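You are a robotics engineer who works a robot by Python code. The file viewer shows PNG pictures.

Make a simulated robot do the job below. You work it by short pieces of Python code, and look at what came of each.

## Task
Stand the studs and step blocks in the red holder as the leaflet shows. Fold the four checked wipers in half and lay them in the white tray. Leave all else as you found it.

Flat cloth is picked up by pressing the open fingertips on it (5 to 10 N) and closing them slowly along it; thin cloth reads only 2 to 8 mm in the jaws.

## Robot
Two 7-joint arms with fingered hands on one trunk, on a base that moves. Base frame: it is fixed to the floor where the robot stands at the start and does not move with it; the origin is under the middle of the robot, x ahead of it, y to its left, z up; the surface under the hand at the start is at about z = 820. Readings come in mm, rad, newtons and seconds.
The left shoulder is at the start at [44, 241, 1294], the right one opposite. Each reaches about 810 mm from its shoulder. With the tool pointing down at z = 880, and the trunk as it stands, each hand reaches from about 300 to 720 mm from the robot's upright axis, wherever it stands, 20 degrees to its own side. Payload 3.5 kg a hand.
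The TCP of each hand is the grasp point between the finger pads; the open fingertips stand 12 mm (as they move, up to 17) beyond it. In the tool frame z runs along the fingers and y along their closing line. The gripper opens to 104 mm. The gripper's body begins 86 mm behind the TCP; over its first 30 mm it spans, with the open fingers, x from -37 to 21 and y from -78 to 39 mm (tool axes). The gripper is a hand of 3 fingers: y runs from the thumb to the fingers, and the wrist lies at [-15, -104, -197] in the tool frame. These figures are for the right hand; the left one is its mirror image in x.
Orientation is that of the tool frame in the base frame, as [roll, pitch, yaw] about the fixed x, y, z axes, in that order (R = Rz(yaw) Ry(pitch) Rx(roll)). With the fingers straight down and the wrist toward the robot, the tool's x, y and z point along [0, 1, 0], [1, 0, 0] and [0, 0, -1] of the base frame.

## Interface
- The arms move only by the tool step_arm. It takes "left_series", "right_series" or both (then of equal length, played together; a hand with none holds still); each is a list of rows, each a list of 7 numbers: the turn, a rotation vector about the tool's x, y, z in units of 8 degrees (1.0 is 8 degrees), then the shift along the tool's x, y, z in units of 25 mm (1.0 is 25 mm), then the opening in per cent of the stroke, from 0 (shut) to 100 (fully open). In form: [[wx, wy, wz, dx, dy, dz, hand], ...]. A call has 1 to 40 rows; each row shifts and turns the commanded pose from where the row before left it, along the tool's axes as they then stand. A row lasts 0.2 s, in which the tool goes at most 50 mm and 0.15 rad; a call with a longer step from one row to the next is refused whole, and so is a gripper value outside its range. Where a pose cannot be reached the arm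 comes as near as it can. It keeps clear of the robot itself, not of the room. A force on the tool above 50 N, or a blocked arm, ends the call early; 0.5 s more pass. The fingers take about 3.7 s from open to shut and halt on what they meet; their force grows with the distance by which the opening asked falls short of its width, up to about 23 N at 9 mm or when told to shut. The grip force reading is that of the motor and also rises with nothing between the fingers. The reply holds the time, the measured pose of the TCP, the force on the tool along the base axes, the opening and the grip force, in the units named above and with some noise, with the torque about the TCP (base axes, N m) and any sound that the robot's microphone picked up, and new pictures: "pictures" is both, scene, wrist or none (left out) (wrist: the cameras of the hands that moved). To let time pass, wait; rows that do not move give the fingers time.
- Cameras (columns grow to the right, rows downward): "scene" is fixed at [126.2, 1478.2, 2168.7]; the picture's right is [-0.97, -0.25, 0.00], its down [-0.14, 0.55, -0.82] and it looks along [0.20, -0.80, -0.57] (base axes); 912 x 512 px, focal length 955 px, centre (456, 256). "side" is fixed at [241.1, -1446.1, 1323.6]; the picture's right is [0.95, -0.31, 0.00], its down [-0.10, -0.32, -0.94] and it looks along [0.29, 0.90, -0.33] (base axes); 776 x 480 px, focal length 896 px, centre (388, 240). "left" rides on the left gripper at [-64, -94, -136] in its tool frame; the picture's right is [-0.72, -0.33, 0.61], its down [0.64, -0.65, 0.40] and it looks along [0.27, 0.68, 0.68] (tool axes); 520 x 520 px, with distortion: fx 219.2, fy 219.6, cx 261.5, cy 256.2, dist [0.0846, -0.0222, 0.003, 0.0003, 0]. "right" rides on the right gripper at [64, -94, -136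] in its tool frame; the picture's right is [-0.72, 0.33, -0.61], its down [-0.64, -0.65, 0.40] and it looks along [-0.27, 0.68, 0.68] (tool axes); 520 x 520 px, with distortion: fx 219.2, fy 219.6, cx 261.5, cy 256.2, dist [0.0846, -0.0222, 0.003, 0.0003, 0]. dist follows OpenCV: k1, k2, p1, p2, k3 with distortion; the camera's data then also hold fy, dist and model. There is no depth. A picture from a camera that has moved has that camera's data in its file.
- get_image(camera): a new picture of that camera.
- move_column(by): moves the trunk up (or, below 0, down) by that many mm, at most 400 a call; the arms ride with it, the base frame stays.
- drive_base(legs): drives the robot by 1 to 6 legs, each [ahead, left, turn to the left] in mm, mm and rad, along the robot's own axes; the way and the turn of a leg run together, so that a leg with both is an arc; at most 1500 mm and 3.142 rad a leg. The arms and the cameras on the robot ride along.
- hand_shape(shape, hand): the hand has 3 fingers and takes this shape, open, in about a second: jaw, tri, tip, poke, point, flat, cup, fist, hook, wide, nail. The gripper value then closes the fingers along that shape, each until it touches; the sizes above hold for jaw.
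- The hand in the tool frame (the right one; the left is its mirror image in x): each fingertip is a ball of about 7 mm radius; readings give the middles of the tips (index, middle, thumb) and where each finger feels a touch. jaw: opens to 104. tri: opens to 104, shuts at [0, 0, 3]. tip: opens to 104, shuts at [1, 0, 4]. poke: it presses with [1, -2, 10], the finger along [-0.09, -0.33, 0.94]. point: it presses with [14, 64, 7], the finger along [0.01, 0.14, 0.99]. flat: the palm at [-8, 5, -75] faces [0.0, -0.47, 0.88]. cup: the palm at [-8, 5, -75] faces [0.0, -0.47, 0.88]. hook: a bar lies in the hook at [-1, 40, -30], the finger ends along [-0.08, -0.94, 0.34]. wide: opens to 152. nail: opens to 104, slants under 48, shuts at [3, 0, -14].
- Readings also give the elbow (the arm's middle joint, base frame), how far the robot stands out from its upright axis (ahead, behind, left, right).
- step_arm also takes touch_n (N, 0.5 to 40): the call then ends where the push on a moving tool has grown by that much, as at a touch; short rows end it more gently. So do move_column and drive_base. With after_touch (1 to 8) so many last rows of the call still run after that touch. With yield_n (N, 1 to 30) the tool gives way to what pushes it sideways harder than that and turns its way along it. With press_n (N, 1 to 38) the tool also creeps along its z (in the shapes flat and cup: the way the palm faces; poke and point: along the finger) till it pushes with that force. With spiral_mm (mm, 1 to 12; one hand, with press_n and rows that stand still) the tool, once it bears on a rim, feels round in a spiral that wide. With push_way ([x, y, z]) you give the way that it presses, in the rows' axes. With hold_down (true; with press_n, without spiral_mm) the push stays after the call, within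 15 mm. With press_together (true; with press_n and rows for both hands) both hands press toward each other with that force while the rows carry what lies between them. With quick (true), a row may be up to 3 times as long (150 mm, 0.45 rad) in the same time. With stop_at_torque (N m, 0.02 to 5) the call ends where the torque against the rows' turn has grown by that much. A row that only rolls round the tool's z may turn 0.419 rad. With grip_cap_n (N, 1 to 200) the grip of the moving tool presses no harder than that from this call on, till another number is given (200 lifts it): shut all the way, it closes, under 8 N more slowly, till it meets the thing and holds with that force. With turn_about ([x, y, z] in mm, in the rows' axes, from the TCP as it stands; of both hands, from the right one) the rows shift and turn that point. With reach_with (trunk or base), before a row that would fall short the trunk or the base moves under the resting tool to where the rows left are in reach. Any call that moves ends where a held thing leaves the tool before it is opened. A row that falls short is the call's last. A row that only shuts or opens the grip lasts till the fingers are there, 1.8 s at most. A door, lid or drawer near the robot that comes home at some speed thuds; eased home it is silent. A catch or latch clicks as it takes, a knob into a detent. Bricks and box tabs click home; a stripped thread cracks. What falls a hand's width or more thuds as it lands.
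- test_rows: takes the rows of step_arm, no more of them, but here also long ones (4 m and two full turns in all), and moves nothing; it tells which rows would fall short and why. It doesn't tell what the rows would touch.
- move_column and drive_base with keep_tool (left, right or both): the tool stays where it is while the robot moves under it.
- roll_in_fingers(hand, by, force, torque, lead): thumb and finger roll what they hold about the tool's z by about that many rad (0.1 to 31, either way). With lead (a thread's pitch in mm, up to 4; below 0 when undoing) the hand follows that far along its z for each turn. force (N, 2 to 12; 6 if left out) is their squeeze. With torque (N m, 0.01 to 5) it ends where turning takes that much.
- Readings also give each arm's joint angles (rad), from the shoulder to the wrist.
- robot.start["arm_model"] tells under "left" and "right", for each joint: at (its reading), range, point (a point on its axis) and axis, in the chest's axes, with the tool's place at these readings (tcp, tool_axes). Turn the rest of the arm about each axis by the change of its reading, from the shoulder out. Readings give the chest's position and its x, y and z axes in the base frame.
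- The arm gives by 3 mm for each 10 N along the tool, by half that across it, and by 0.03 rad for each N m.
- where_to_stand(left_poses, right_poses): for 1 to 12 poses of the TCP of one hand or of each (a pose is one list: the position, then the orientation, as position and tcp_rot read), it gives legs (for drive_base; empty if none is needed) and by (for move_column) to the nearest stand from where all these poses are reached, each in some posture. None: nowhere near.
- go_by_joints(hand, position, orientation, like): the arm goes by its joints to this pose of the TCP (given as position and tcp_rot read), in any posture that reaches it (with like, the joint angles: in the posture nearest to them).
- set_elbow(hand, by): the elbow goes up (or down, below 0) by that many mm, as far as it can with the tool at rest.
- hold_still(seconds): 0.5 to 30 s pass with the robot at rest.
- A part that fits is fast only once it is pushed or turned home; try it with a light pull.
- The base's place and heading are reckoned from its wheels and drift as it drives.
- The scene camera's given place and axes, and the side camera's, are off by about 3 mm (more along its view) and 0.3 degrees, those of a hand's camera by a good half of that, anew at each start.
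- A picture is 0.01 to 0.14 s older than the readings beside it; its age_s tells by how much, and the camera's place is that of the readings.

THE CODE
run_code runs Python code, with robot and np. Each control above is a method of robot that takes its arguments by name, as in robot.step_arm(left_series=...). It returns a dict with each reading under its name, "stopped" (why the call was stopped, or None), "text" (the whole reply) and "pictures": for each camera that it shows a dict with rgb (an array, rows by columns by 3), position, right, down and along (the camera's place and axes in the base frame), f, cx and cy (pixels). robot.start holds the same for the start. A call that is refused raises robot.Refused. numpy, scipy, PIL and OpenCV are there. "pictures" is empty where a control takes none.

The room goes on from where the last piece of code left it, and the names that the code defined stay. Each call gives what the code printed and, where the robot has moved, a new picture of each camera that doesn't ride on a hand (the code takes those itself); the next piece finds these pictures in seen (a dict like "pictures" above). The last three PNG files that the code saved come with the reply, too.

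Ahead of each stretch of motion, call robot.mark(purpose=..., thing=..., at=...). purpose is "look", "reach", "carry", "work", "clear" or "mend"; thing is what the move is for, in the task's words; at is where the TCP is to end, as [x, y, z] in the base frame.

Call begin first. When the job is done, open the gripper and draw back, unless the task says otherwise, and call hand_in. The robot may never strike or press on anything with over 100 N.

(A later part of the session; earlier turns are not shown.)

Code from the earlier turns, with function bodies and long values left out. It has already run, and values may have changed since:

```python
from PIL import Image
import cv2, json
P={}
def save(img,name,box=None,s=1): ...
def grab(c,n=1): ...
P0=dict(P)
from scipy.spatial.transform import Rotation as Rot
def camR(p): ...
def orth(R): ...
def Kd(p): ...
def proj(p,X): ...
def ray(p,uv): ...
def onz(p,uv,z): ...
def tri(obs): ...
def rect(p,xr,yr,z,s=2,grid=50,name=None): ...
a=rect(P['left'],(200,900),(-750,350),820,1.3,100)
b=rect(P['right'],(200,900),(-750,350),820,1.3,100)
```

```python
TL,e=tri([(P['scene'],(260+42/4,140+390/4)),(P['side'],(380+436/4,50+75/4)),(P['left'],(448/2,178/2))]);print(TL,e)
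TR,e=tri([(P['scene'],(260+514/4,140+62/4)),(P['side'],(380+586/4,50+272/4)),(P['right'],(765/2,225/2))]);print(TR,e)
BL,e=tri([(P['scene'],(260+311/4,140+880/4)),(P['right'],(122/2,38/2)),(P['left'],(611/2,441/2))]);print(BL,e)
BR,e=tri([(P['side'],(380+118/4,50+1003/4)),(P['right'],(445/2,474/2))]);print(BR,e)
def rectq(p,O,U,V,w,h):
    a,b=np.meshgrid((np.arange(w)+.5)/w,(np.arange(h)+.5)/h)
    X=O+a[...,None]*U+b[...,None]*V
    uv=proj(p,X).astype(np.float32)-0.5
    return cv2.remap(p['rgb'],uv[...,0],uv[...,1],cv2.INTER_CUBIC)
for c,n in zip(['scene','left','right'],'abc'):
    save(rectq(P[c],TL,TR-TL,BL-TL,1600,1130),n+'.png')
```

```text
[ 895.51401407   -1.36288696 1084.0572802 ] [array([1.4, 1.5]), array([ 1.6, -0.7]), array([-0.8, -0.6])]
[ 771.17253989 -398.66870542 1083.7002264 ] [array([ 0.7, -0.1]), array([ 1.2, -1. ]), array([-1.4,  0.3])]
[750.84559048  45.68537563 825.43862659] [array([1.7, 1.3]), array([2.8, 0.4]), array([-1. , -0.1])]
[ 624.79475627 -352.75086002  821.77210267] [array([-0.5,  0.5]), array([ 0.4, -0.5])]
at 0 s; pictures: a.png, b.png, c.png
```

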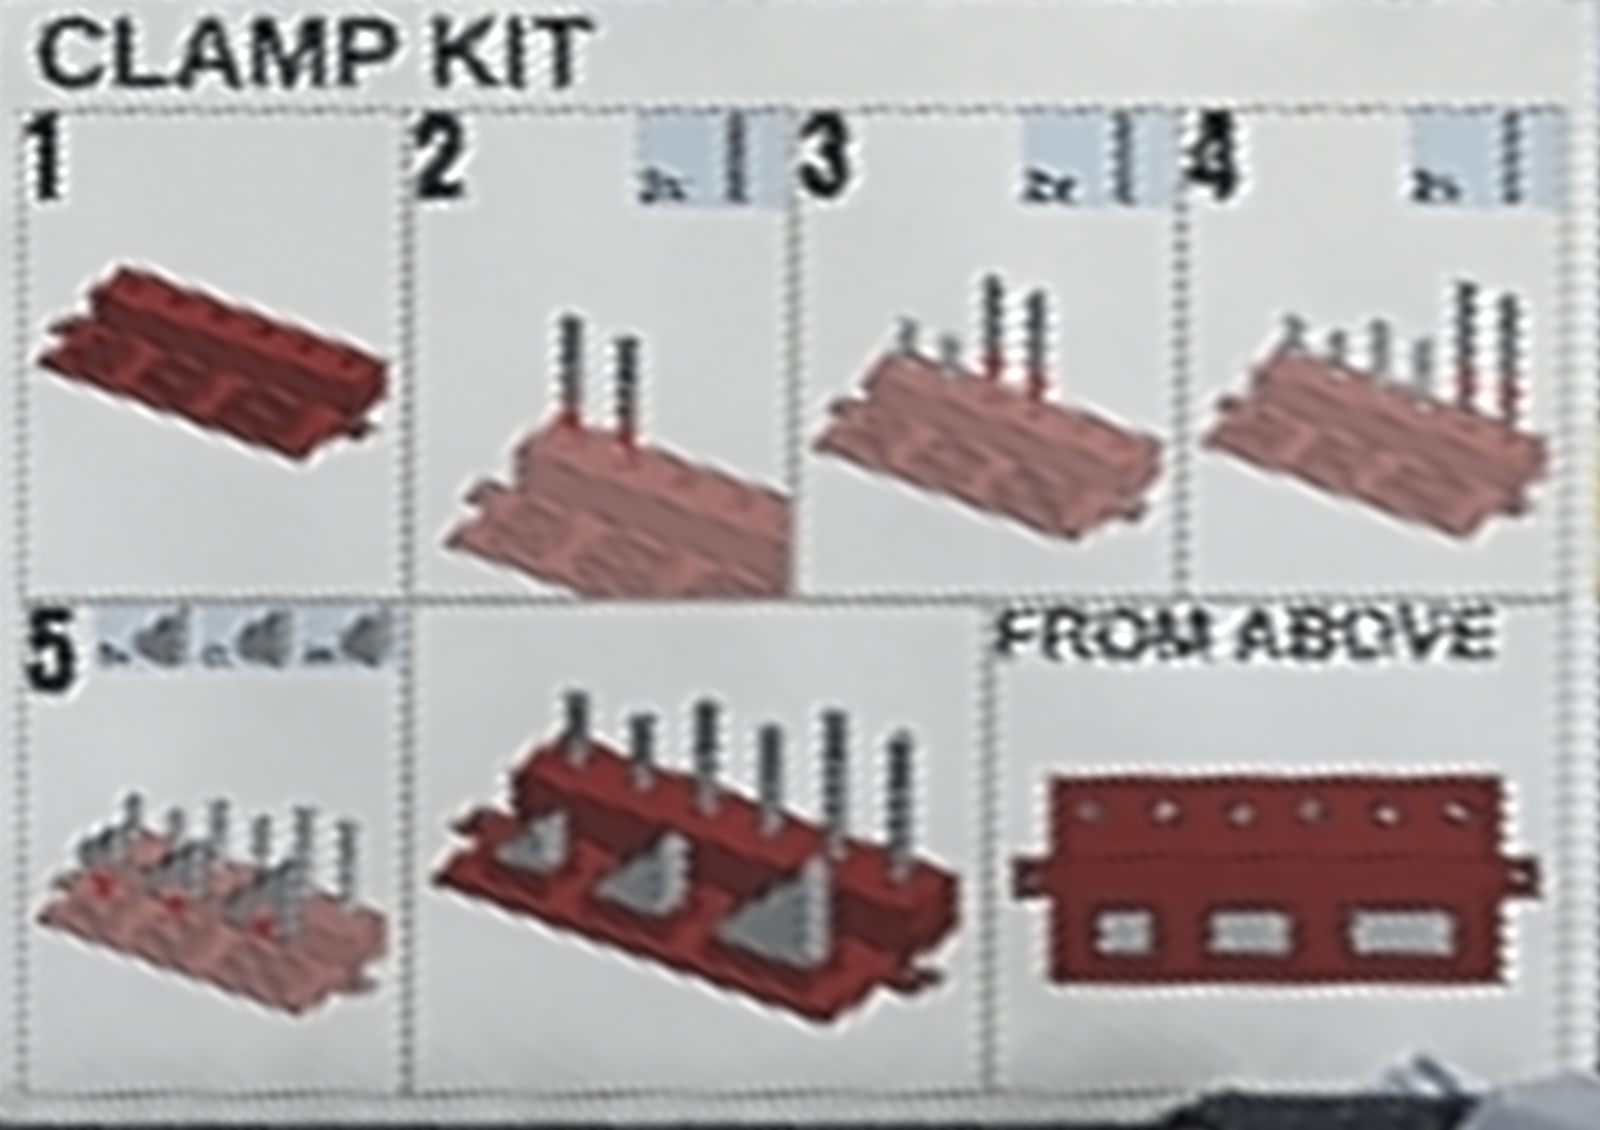

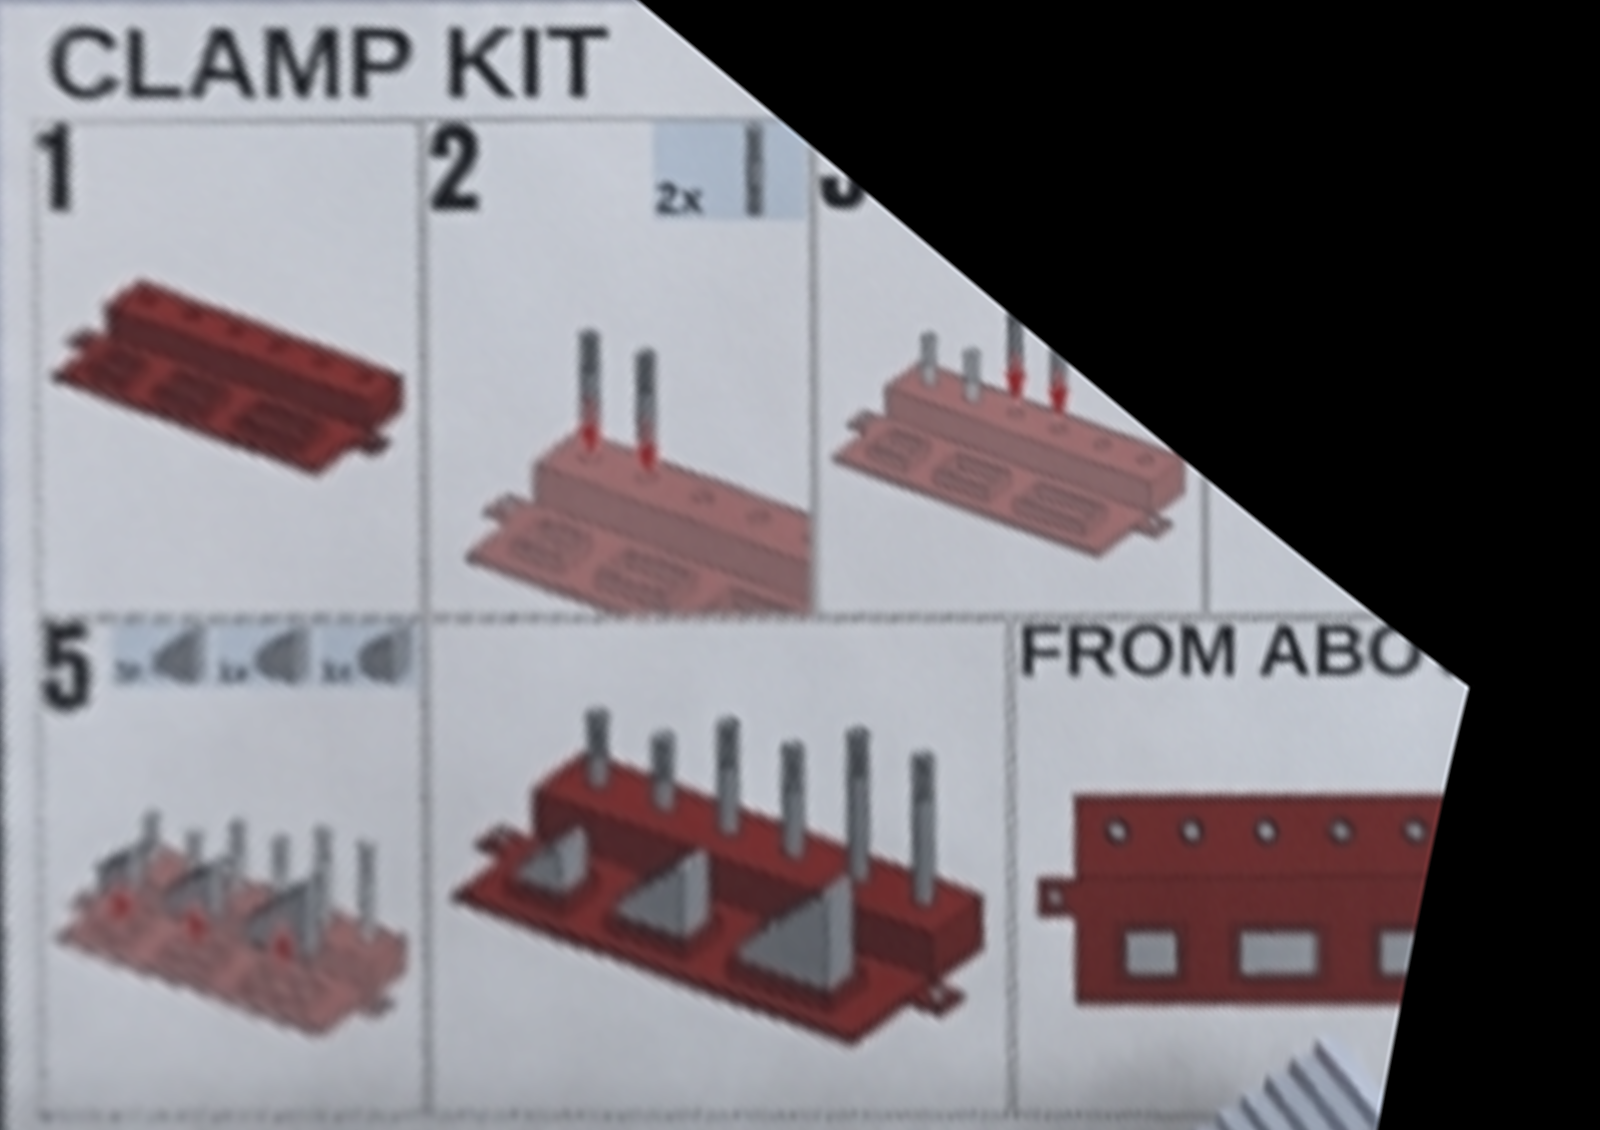

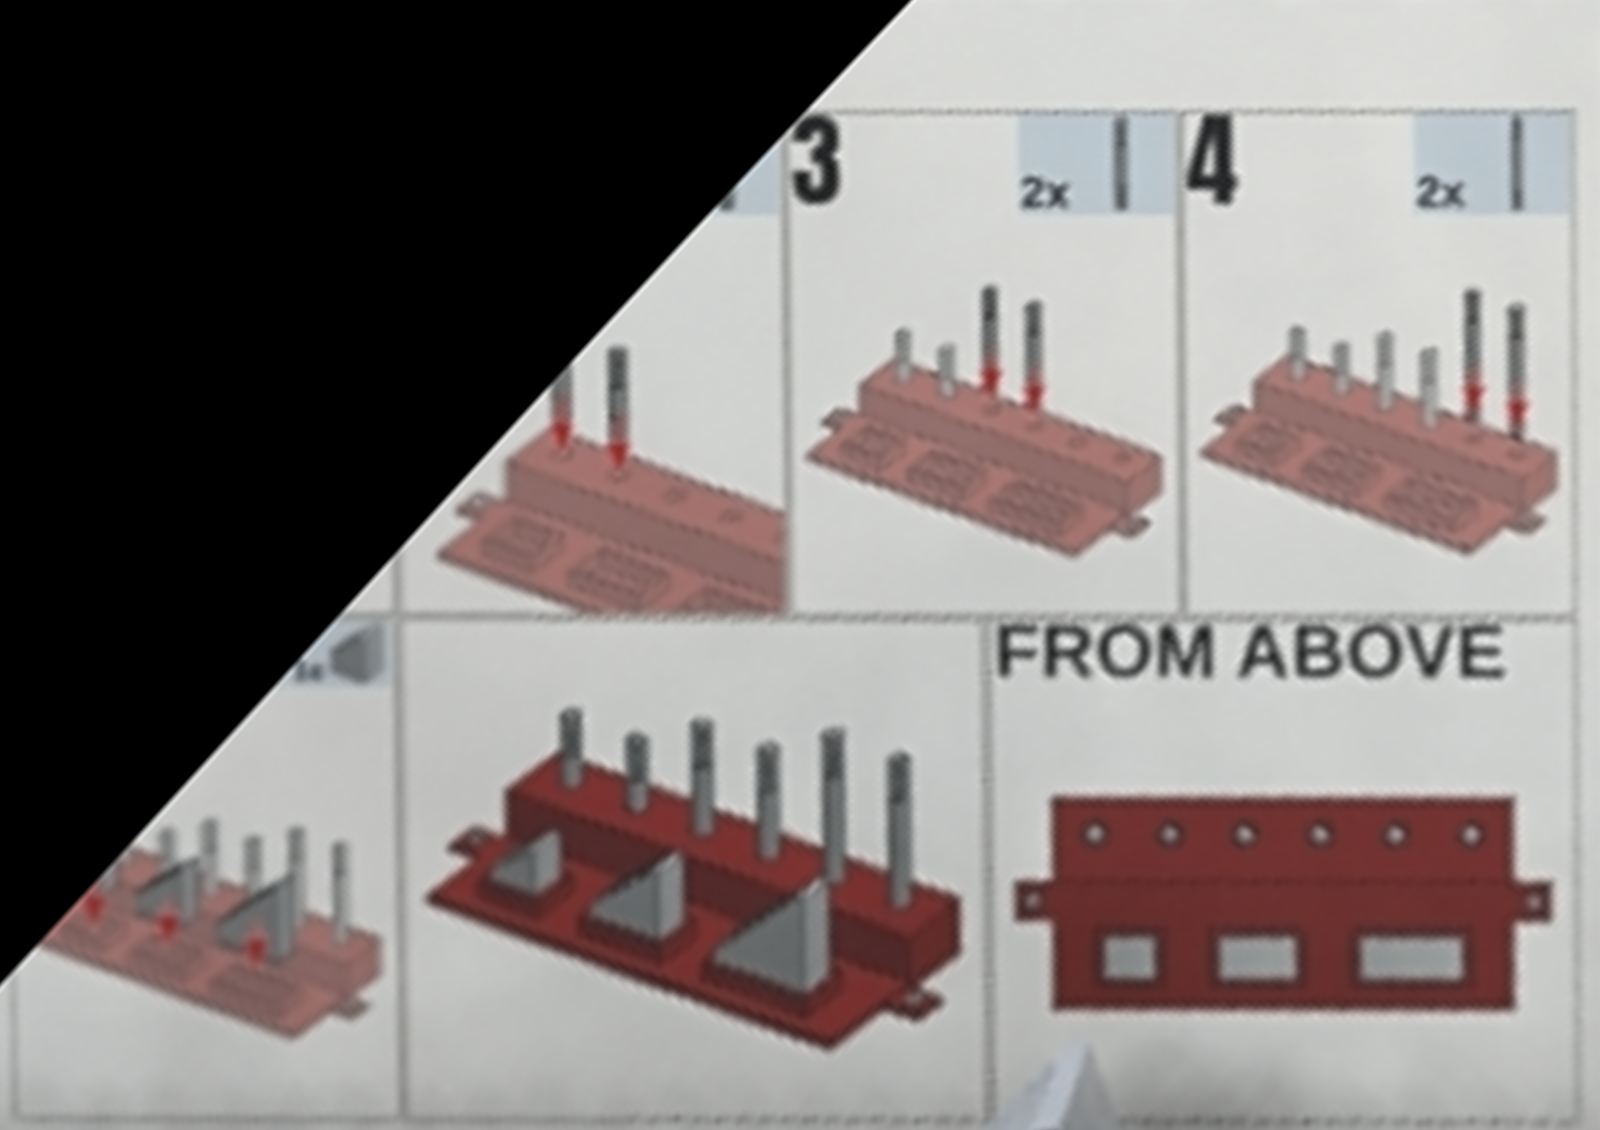

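```python
import time
from scipy import ndimage as ni
from scipy.optimize import least_squares
def blob(p,uv,r=12,dark=True,ch=0):
    im=p['rgb'][...,ch].astype(float); x0,y0=int(uv[0])-r,int(uv[1])-r
    w=im[y0:y0+2*r+1,x0:x0+2*r+1]
    bg=np.median(np.r_[w[0],w[-1],w[:,0],w[:,-1]]); fg=np.percentile(w,8)
    a=np.clip((bg-w)/(bg-fg)*1.6-0.3,0,1)
    lab,n=ni.label(a>0.3); m=ni.binary_dilation(lab==lab[r,r],iterations=1)
    a=a*m; yy,xx=np.mgrid[:2*r+1,:2*r+1]
    return np.array([(a*xx).sum()/a.sum()+x0+.5,(a*yy).sum()/a.sum()+y0+.5]),a.sum()
hr=[(55,434),(125,510),(191,581),(253,650),(311,716)]
hs=[(558,382),(547,432),(538,486),(528,543),(517,603),(505,668)]
HR=[blob(P['right'],np.array(h)/2,14) for h in hr]
HS=[blob(P['side'],np.array(h)/5+(160,170),6) for h in hs]
for i in range(5):
    X,e=tri([(P['right'],HR[i][0]),(P['side'],HS[i+1][0])]); print(X.round(1),e,HR[i][1])
save(P['left'],'a.png',(290,190,470,380),7)
save(P['scene'],'b.png',(350,300,500,415),9)
save(P['right'],'c.png',(0,0,220,220),6)
```

```text
[ 456.5 -197.3  852.3] [array([ 1.5, -1. ]), array([-0.9,  0.4])] 220.7357894736842
[ 445.3 -240.6  852.4] [array([ 1.7, -1.2]), array([-1. ,  0.4])] 206.85263157894735
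[ 434.1 -284.   852.8] [array([ 1.7, -1.5]), array([-1.2,  0.5])] 194.38333333333333
[ 423.  -327.3  853. ] [array([ 1.7, -1.7]), array([-1.4,  0.5])] 179.1909090909091
[ 411.8 -370.5  853.1] [array([ 1.6, -2. ]), array([-1.6,  0.5])] 169.2923076923077
at 0 s; pictures: a.png, b.png, c.png
```

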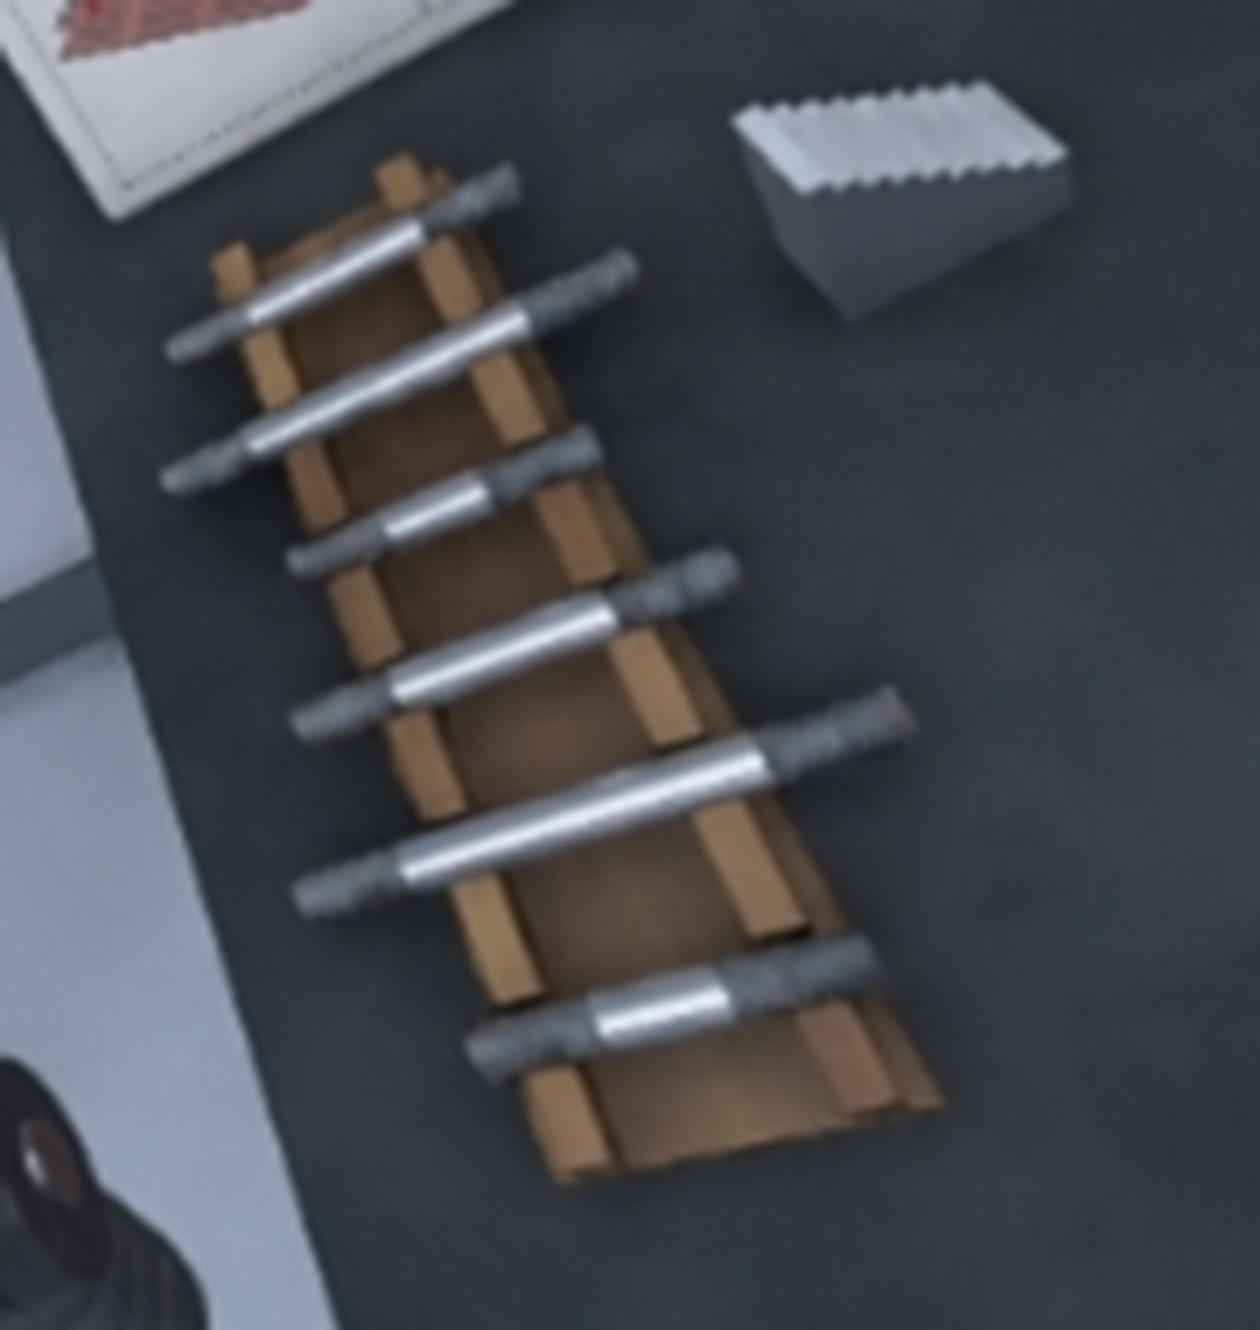

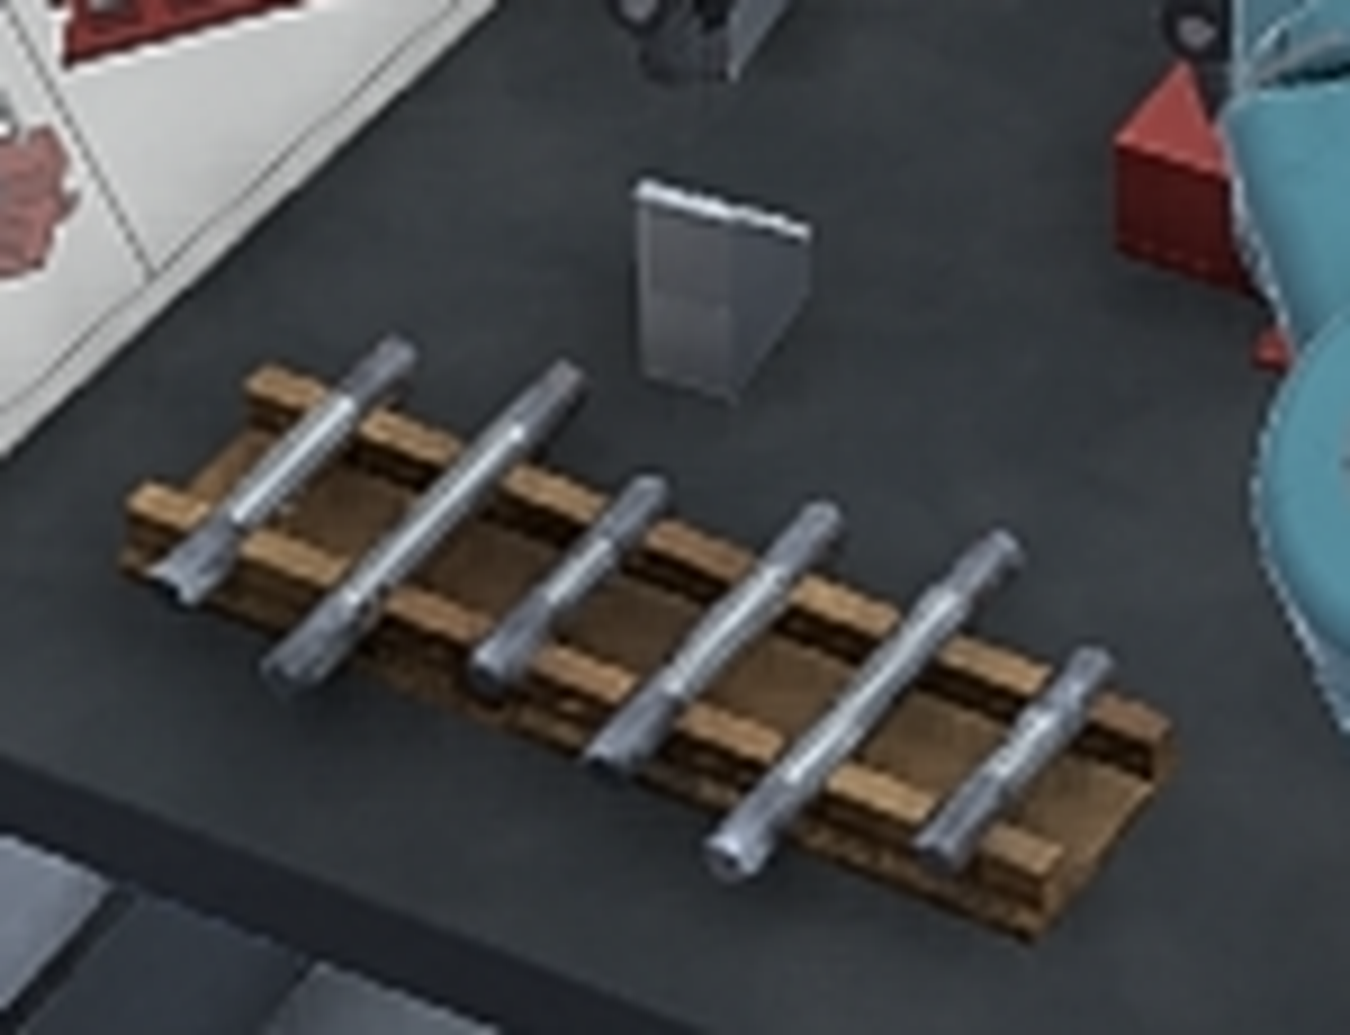

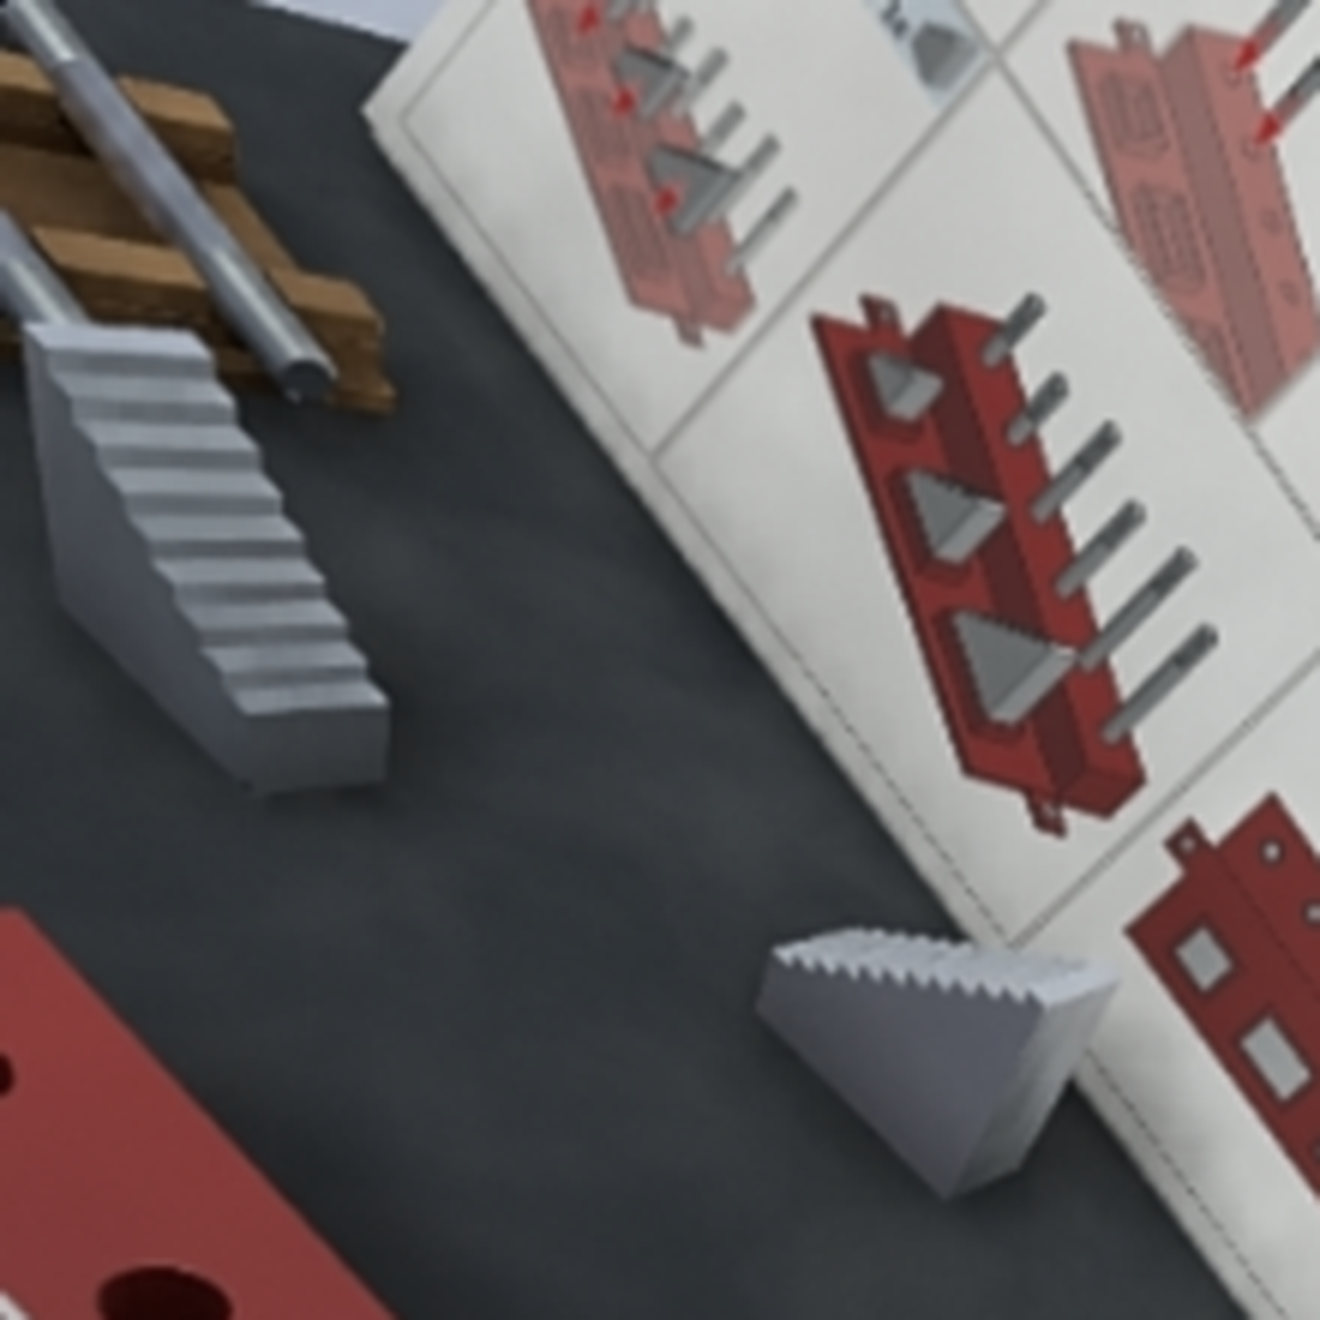

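```python
L7=lambda x,y:(290+x/7,190+y/7); S9=lambda x,y:(350+x/9,300+y/9); D5=lambda x,y:(160+x/5,170+y/5); R6=lambda x,y:(x/6,y/6)
H2=lambda x,y:(x/2,y/2); S4=lambda x,y:(260+x/4,140+y/4); D4=lambda x,y:(380+x/4,50+y/4); C35=lambda x,y:(370+x/3.5,y/3.5)
OB={}
sl=[((172,351),(515,182)),((166,483),(632,264)),((292,563),(598,444)),((297,724),(735,564)),((298,902),(905,708)),((475,1060),(872,958))]
ss=[((175,583),(402,350)),((285,675),(570,373)),((492,672),(653,490)),((607,760),(828,515)),((728,858),(1005,545)),((940,848),(1098,660))]
sd={5:(432,256),4:(540,282),3:(659,266),2:(777,252),0:(1012,263)}
for i in range(6):
    OB[f'S{i}L']={'left':L7(*sl[i][0]),'scene':S9(*ss[i][0])}
    OB[f'S{i}R']={'left':L7(*sl[i][1]),'scene':S9(*ss[i][1])}
    if i in sd: OB[f'S{i}R']['side']=D5(*sd[i])
OB['S0R']['right']=R6(308,380)
for i in range(5): OB[f'H{i+1}']={'right':tuple(HR[i][0]),'side':tuple(HS[i+1][0])}
OB['M_tnT']={'left':L7(800,193),'scene':S9(728,217),'right':R6(22,328)}
OB['M_tfT']={'left':L7(733,122),'scene':S9(637,190)}
OB['M_tnB']={'left':L7(850,320),'scene':S9(733,400),'right':R6(62,603)}
OB['M_lnT']={'left':L7(1068,152),'right':R6(246,714)}
OB['M_lfT']={'left':L7(985,84),'right':R6(388,706)}
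OB['M_lnB']={'left':L7(1072,203),'right':R6(260,793),'side':D5(824,403)}
OB['M_lfB']={'right':R6(385,780),'side':D5(899,400)}
OB['B_tnT']={'right':R6(1042,1005),'side':D5(1046,302)}
OB['B_tfT']={'right':R6(1118,977),'side':D5(1126,299)}
OB['B_tnB']={'right':R6(947,1197),'side':D5(1046,539)}
OB['B_tfB']={'right':R6(1018,1166),'side':D5(1126,535)}
OB['B_lnB']={'right':R6(757,1008),'left':H2(935,337),'scene':S9(735,80)}
OB['TL']={'scene':S4(42,390),'side':D4(436,75),'left':H2(448,178)}
OB['TR']={'scene':S4(514,62),'side':D4(586,272),'right':H2(765,225)}
OB['BL']={'scene':S4(311,878),'right':R6(362,108),'left':L7(115,218)}
OB['hold_fr']={'right':H2(376,716),'side':D5(586,706)}
OB['hold_nr']={'right':H2(289,808),'side':D5(391,710)}
OB['screw']={'right':H2(268,852),'side':D5(342,840),'scene':S4(1165,517)}
OB['hold_fl']={'scene':S9(1115,146),'side':D5(635,354)}
OB['plate_nr']={'right':H2(82,1011),'side':D5(94,826),'scene':S4(1254,557)}
OB['tabB']={'left':H2(715,876),'scene':(488,438),'side':(197,210.5)}
OB['redB']={'side':(142,365.5),'scene':C35(800,938)}
OB['yelB']={'right':H2(722,878),'scene':C35(553,680)}
OB['grnB']={'right':H2(755,927),'scene':C35(590,638)}
OB['bluB']={'right':H2(755,973),'scene':C35(626,647)}
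del OB['yelB'],OB['grnB']
cams=['scene','side','left','right']
def adj(p,d):
    q=dict(p); R=orth(camR(p)); R2=Rot.from_rotvec(d[3:6]).as_matrix()@R
    q['position']=p['position']+R.T@d[:3]; q['right'],q['down'],q['along']=R2; return q
names=list(OB); X0=np.array([tri([(P0[c],uv) for c,uv in OB[n].items()])[0] for n in names])
sig={'scene':(3,3,5,.005),'side':(3,3,5,.005),'left':(1.6,1.6,2.5,.003),'right':(1.6,1.6,2.5,.003)}
SL=[100,125,75,100,125,75]
def res(x):
    d=x[:24].reshape(4,6); X=x[24:-1].reshape(-1,3); zt=x[-1]; Q={c:adj(P0[c],d[i]) for i,c in enumerate(cams)}; r=[]
    for n,Xi in zip(names,X):
        for c,uv in OB[n].items(): r+=list((proj(Q[c],Xi)-uv)/(0.25 if n[0]=='H' else 0.6))
        if n.endswith('B'): r.append((Xi[2]-zt)/1.0)
    for i,c in enumerate(cams): r+=list(d[i,:3]/sig[c][:3])+list(d[i,3:]/sig[c][3])
    r.append((zt-820)/3)
    return np.array(r)
s=least_squares(res,np.r_[np.zeros(24),X0.ravel(),820],loss='soft_l1')
D0=dict(zip(cams,s.x[:24].reshape(4,6))); XX=dict(zip(names,s.x[24:-1].reshape(-1,3)))
np.set_printoptions(suppress=True,precision=2,linewidth=160)
print('table',s.x[-1]); 
for c in cams: print(c,D0[c][:3],np.degrees(D0[c][3:]))
Q0={c:adj(P0[c],D0[c]) for c in cams}
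for n in names: print(n,XX[n],[np.round(proj(Q0[c],XX[n])-uv,1).tolist() for c,uv in OB[n].items()])
for i in range(6):
    d=XX[f'S{i}L']-XX[f'S{i}R']; print(i,np.linalg.norm(d),np.degrees(np.arctan2(d[1],d[0]))-90,(XX[f'S{i}L']+XX[f'S{i}R'])/2)
```

```text
table 819.4833032660695
scene [0.75 0.33 0.4 ] [ 0.06 -0.15 -0.01]
side [-3.35  0.92  1.18] [-0.07 -0.08  0.03]
left [-0.69  0.67 -0.43] [-0.01  0.1  -0.08]
right [ 1.97 -0.2   3.71] [-0.07  0.15  0.05]
S0L [673.43  57.31 840.21] [[0.2, 0.5], [-0.3, -0.4]]
S0R [647.35 -37.95 837.11] [[0.1, -0.3], [0.0, 0.3], [-0.2, 0.2], [0.1, -0.2]]
S1L [638.68  81.44 840.1 ] [[0.1, 0.3], [-0.3, -0.3]]
S1R [605.46 -39.33 838.31] [[-0.0, -0.0], [0.1, 0.0]]
S2L [594.    68.05 839.84] [[0.2, 0.6], [-0.7, -0.4]]
S2R [573.15  -3.99 838.05] [[-0.3, -0.1], [0.7, -0.0], [0.1, 0.2]]
S3L [558.76  90.99 840.1 ] [[0.1, 0.1], [-0.2, -0.1]]
S3R [531.66  -5.04 837.94] [[0.0, 0.0], [0.3, 0.1], [0.3, -0.1]]
S4L [523.6  115.2  840.08] [[0.1, 0.1], [-0.2, -0.1]]
S4R [490.21  -6.45 836.9 ] [[0.2, 0.3], [-0.2, -0.1], [0.3, -0.1]]
S5L [477.06 101.8  841.25] [[-0.1, -0.2], [0.3, 0.1]]
S5R [458.18  29.61 838.05] [[-0.1, -0.5], [0.2, 0.4], [-0.4, -0.1]]
H1 [ 456.18 -201.    855.22] [[-0.1, 0.1], [0.2, -0.1]]
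H2 [ 445.2  -243.51  854.91] [[-0.0, 0.0], [0.1, -0.0]]
H3 [ 434.17 -286.1   855.02] [[0.0, -0.0], [-0.0, 0.0]]
H4 [ 423.25 -328.82  854.96] [[0.0, -0.0], [-0.1, 0.0]]
H5 [ 412.22 -371.46  854.82] [[0.0, -0.0], [-0.1, 0.0]]
M_tnT [571.61 -62.06 874.57] [[0.2, 0.3], [0.2, 0.3], [0.3, -0.3]]
M_tfT [595.57 -66.39 875.16] [[-0.1, -0.1], [0.1, 0.1]]
M_tnB [571.36 -62.22 819.28] [[-0.2, -0.1], [0.1, -0.3], [-0.1, 0.1]]
M_lnT [ 563.17 -106.9   840.18] [[-0.0, -0.0], [-0.0, 0.0]]
M_lfT [ 587.72 -111.05  839.52] [[-0.1, -0.2], [-0.1, 0.1]]
M_lnB [ 564.18 -106.98  819.63] [[-0.1, -0.4], [-0.6, 0.4], [0.5, -0.0]]
M_lfB [ 587.88 -110.61  819.46] [[-0.1, 0.1], [0.1, -0.1]]
B_tnT [ 598.14 -241.49  893.37] [[0.4, -0.6], [-0.5, 0.7]]
B_tfT [ 622.14 -245.13  893.45] [[0.3, -0.4], [-0.3, 0.4]]
B_tnB [ 598.29 -241.9   819.33] [[-0.0, 0.1], [0.0, -0.1]]
B_tfB [ 622.3  -245.93  819.27] [[0.0, 0.1], [-0.0, -0.2]]
B_lnB [ 606.   -183.15  819.7 ] [[0.1, -0.0], [0.3, 1.1], [-0.6, -0.4]]
TL [ 891.49   -0.82 1084.26] [[0.1, 0.6], [0.1, -0.1], [-0.1, -0.2]]
TR [ 766.84 -399.32 1083.6 ] [[-0.3, -1.2], [-0.2, -0.2], [-0.3, 0.2]]
BL [747.33  44.98 825.94] [[0.5, 0.5], [0.1, 0.0], [-0.5, -0.6]]
hold_fr [ 427.55 -400.63  854.65] [[-0.0, 0.0], [0.0, -0.0]]
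hold_nr [ 378.94 -386.83  854.18] [[0.1, -0.2], [-0.6, 0.1]]
screw [ 364.09 -397.03  824.56] [[0.0, 0.0], [0.1, -0.1], [0.1, 0.2]]
hold_fl [ 495.27 -137.73  854.25] [[-0.2, -0.1], [-0.1, 0.1]]
plate_nr [ 305.18 -368.48  824.28] [[0.0, 0.1], [0.4, -0.2], [0.3, 0.6]]
tabB [390.34 180.11 818.65] [[-0.2, 0.1], [-0.0, -0.5], [-0.1, -0.1]]
redB [ 254.63 -434.6   820.96] [[0.0, 0.3], [-0.1, 0.4]]
bluB [ 439.44 -801.84  819.48] [[-0.2, 0.0], [-0.1, -0.3]]
0 98.81245499503339 -15.309273219877056 [660.39   9.68 838.66]
1 125.26782607220647 -15.380841718599726 [622.07  21.06 839.2 ]
2 75.01902842818573 -16.136322092899576 [583.57  32.03 838.94]
3 99.7966026249854 -15.758352155299775 [545.21  42.98 839.02]
4 126.18530188392809 -15.349200944022755 [506.9   54.38 838.49]
5 74.69191627442054 -14.657344564687179 [467.62  65.7  839.65]
at 0 s; pictures: none, as the robot has not moved
```

```python
AM=robot.start['arm_model']
def FK(hand,q,full=False):
    m=AM[hand]; R=np.eye(3); t=np.zeros(3); pts=[]; axs=[]
    for i in range(7):
        a=np.array(m['axis'][i],float);a/=np.linalg.norm(a);p=np.array(m['point'][i],float)
        pts.append(R@p+t); axs.append(R@a)
        Ri=Rot.from_rotvec(a*(q[i]-m['at'][i])).as_matrix()
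        t=R@(p-Ri@p)+t; R=R@Ri
    T=orth(np.array(m['tool_axes'],float).T)
    if full: return R@np.array(m['tcp'])+t,R@T,np.array(pts),np.array(axs)
    return R@np.array(m['tcp'])+t,R@T
def IK(hand,pc,Rc,q0,w=0.0):
    lo,hi=np.array(AM[hand]['range']).T
    def f(q):
        p,R=FK(hand,q); return np.r_[(p-pc)/1.,Rot.from_matrix(R.T@Rc).as_rotvec()*200,(q-q0)*0.3]
    s=least_squares(f,np.clip(q0,lo+.02,hi-.02),bounds=(lo+.01,hi-.01),max_nfev=60)
    return s.x,np.linalg.norm(s.fun[:6])
A=np.radians(-14.45); U=np.array([np.cos(A),np.sin(A),0]); V=np.array([-np.sin(A),np.cos(A),0]); Z=np.array([0,0,1.])
def B(u,v,z): return U*u+V*v+Z*z
def toB(X): X=np.asarray(X); return np.stack([X@U,X@V,X@Z],-1)
def Rz(deg): return Rot.from_euler('z',deg,degrees=True).as_matrix()
def Rx(deg): return Rot.from_euler('x',deg,degrees=True).as_matrix()
def Ry(deg): return Rot.from_euler('y',deg,degrees=True).as_matrix()
RD=np.array([[0,1,0],[1,0,0],[0,0,-1.]]).T
def down(yaw,ty=0,tx=0): return Rz(yaw)@RD@Ry(ty)@Rx(tx)   # yaw: heading of tool y in the base frame
def pose(p,R): return list(map(float,p))+list(map(float,Rot.from_matrix(R).as_euler('xyz')))
for n in XX: print(n,toB(XX[n]))
sm=[onz(Q0['side'],D4(*uv),819.5) for uv in [(789,1085),(842,1111),(908,1095)]]
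print(sm,toB(sm))
for name,ps in [('far u700',[pose(B(700,-266,840),down(-14.45))]),('far u800',[pose(B(800,-266,840),down(-14.45))]),('small len',[pose(B(931,-266,835),down(15))]),('small y105',[pose(B(931,-266,840),down(105))]),('small -75',[pose(B(931,-266,840),down(-75))]),('S0',[pose(XX['S0L']/2+XX['S0R']/2,down(-15.7))])]:
    r=robot.where_to_stand(right_poses=ps); print(name,r['text'])
print(r)
```

```text
S0L [637.83 223.54 840.21]
S0R [636.35 124.79 837.11]
S1L [598.15 238.24 840.1 ]
S1R [596.12 113.   838.31]
S2L [558.23 214.12 839.84]
S2R [556.02 139.15 838.05]
S3L [518.38 227.54 840.1 ]
S3R [516.1  127.79 837.94]
S4L [478.29 242.21 840.08]
S4R [476.31 116.08 836.9 ]
S5L [436.57 217.62 841.25]
S5R [436.3  143.   838.05]
H1 [491.91 -80.8  855.22]
H2 [ 491.88 -124.72  854.91]
H3 [ 491.83 -168.71  855.02]
H4 [ 491.92 -212.8   854.96]
H5 [ 491.87 -256.84  854.82]
M_tnT [569.01  82.54 874.57]
M_tfT [593.3   84.33 875.16]
M_tnB [568.81  82.32 819.28]
M_lnT [572.03  37.01 840.18]
M_lfT [596.84  39.11 839.52]
M_lnB [573.03  37.19 819.63]
M_lfB [596.88  39.59 819.46]
B_tnT [639.48 -84.59 893.37]
B_tfT [663.63 -82.13 893.45]
B_tnB [639.73 -84.95 819.33]
B_tfB [663.98 -82.87 819.27]
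B_lnB [632.53 -26.14 819.7 ]
TL [ 863.49  221.67 1084.26]
TR [ 842.22 -195.33 1083.6 ]
BL [712.46 230.05 825.94]
hold_fr [ 514.   -281.27  854.65]
hold_nr [ 463.48 -280.03  854.18]
screw [ 451.64 -293.62  824.56]
hold_fl [513.97  -9.78 854.25]
plate_nr [ 387.47 -280.67  824.28]
tabB [333.05 271.82 818.65]
redB [ 355.02 -357.31  820.96]
bluB [ 625.62 -666.82  819.48]
[array([ 818.65, -478.23,  819.5 ]), array([ 825.1 , -501.87,  819.5 ]), array([ 852.49, -497.49,  819.5 ])] [[ 912.08 -258.82  819.5 ]
 [ 924.23 -280.1   819.5 ]
 [ 949.66 -269.03  819.5 ]]
far u700 legs: []
by: -200.0
far u800 legs: [[150.0, 0.0, 0.0]]
by: -100.0
small len legs: [[150.0, -225.0, 0.0], [0.0, 0.0, 0.524]]
by: -100.0
small y105 legs: None
by: None
small -75 legs: [[150.0, -75.0, 0.0], [0.0, 0.0, 0.524]]
by: -200.0
S0 legs: [[75.0, 0.0, 0.0]]
by: -200.0
{'stopped': None, 'text': 'legs: [[75.0, 0.0, 0.0]]\nby: -200.0', 'legs': [[75.0, 0.0, 0.0]], 'by': -200.0, 'pictures': {}}
at 0 s; pictures: scene, side
```

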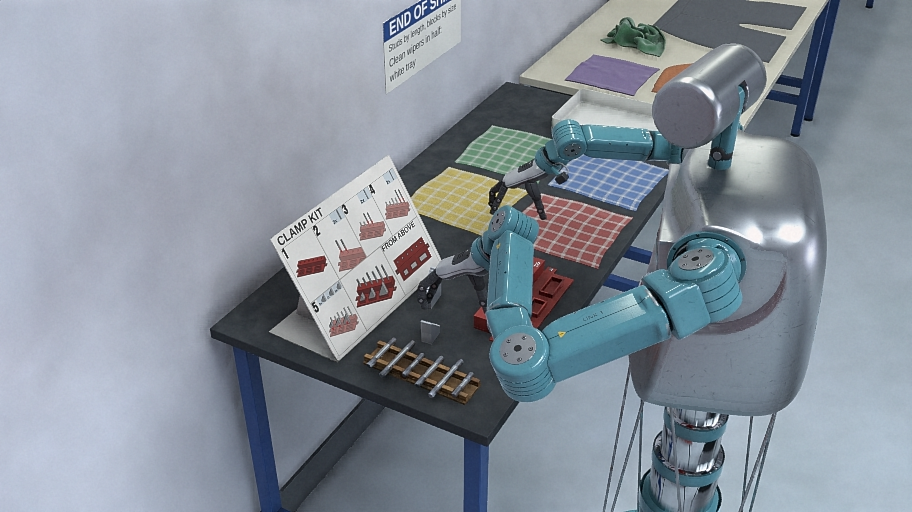

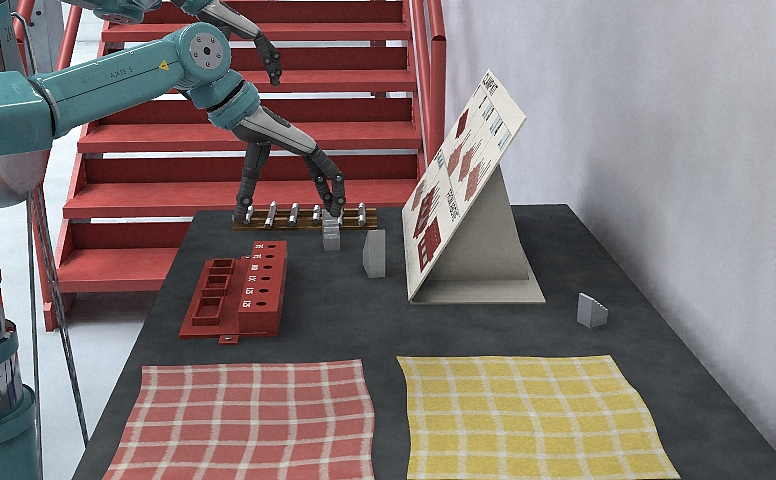

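```python
for z in (840,1000):
  for x in range(640,1040,30):
    r=robot.where_to_stand(right_poses=[pose([x,-241,z],down(0))]); print(z,x,r['legs'],r['by'])
# trunk outline on the plane y=0 as seen from the scene camera
def rectxz(p,xr,zr,y,s=1,grid=100):
    xs=np.arange(xr[1],xr[0],-1/s); zs=np.arange(zr[1],zr[0],-1/s)
    Zz,X=np.meshgrid(zs,xs,indexing='ij'); uv=proj(p,np.stack([X,np.full_like(X,y),Zz],-1)).astype(np.float32)-.5
    im=cv2.remap(p['rgb'],uv[...,0],uv[...,1],cv2.INTER_CUBIC)
    for x in np.arange(np.ceil(xr[0]/grid)*grid,xr[1],grid):
        c=int((xr[1]-x)*s); cv2.line(im,(c,0),(c,im.shape[0]),(0,255,0),1); cv2.putText(im,str(int(x)),(c+2,12),0,.45,(255,0,0),1)
    for z in np.arange(np.ceil(zr[0]/grid)*grid,zr[1],grid):
        r=int((zr[1]-z)*s); cv2.line(im,(0,r),(im.shape[1],r),(0,255,0),1); cv2.putText(im,str(int(z)),(2,r-2),0,.45,(255,0,0),1)
    return im
save(np.hstack([rectxz(Q0['scene'],(-300,600),(300,1700),0,.9),rectxz(Q0['side'],(-300,600),(300,1700),0,.9)]),'a.png')
save(P0['side'],'b.png',(0,0,400,260),4)
```

```text
840 640 [] -200.0
840 670 [] -200.0
840 700 [] -300.0
840 730 [[75.0, 0.0, 0.0]] -200.0
840 760 [[150.0, 0.0, 0.0]] -100.0
840 790 [[75.0, 0.0, 0.0]] -300.0
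840 820 [[150.0, 0.0, 0.0]] -200.0
840 850 [[150.0, 0.0, 0.0], [0.0, 0.0, 0.262]] -200.0
840 880 [[150.0, 0.0, 0.0], [0.0, 0.0, 0.262]] -200.0
840 910 [[150.0, 0.0, 0.0], [0.0, 0.0, 0.524]] -200.0
840 940 [[150.0, -75.0, 0.0], [0.0, 0.0, 0.524]] -200.0
840 970 [[600.0, 375.0, 0.0]] -100.0
840 1000 [[600.0, 375.0, 0.0]] -200.0
840 1030 [[600.0, 375.0, 0.0]] -200.0
1000 640 [] -100.0
1000 670 [[75.0, 0.0, 0.0]] 0.0
1000 700 [[75.0, 0.0, 0.0]] -100.0
1000 730 [[150.0, 0.0, 0.0]] 0.0
1000 760 [[150.0, 0.0, 0.0]] -100.0
1000 790 [[150.0, 0.0, 0.0]] -100.0
1000 820 [[150.0, 0.0, 0.0], [0.0, 0.0, 0.262]] -100.0
1000 850 [[150.0, 0.0, 0.0], [0.0, 0.0, 0.262]] -100.0
1000 880 [[150.0, 0.0, 0.0], [0.0, 0.0, 0.524]] -100.0
1000 910 [[150.0, -75.0, 0.0], [0.0, 0.0, 0.524]] -200.0
1000 940 [[150.0, -150.0, 0.0], [0.0, 0.0, 1.047]] 0.0
1000 970 [[600.0, 375.0, 0.0]] 0.0
1000 1000 [[600.0, 375.0, 0.0]] -100.0
1000 1030 [[600.0, 375.0, 0.0]] -100.0
at 0 s; pictures: scene, side, a.png, b.png
```

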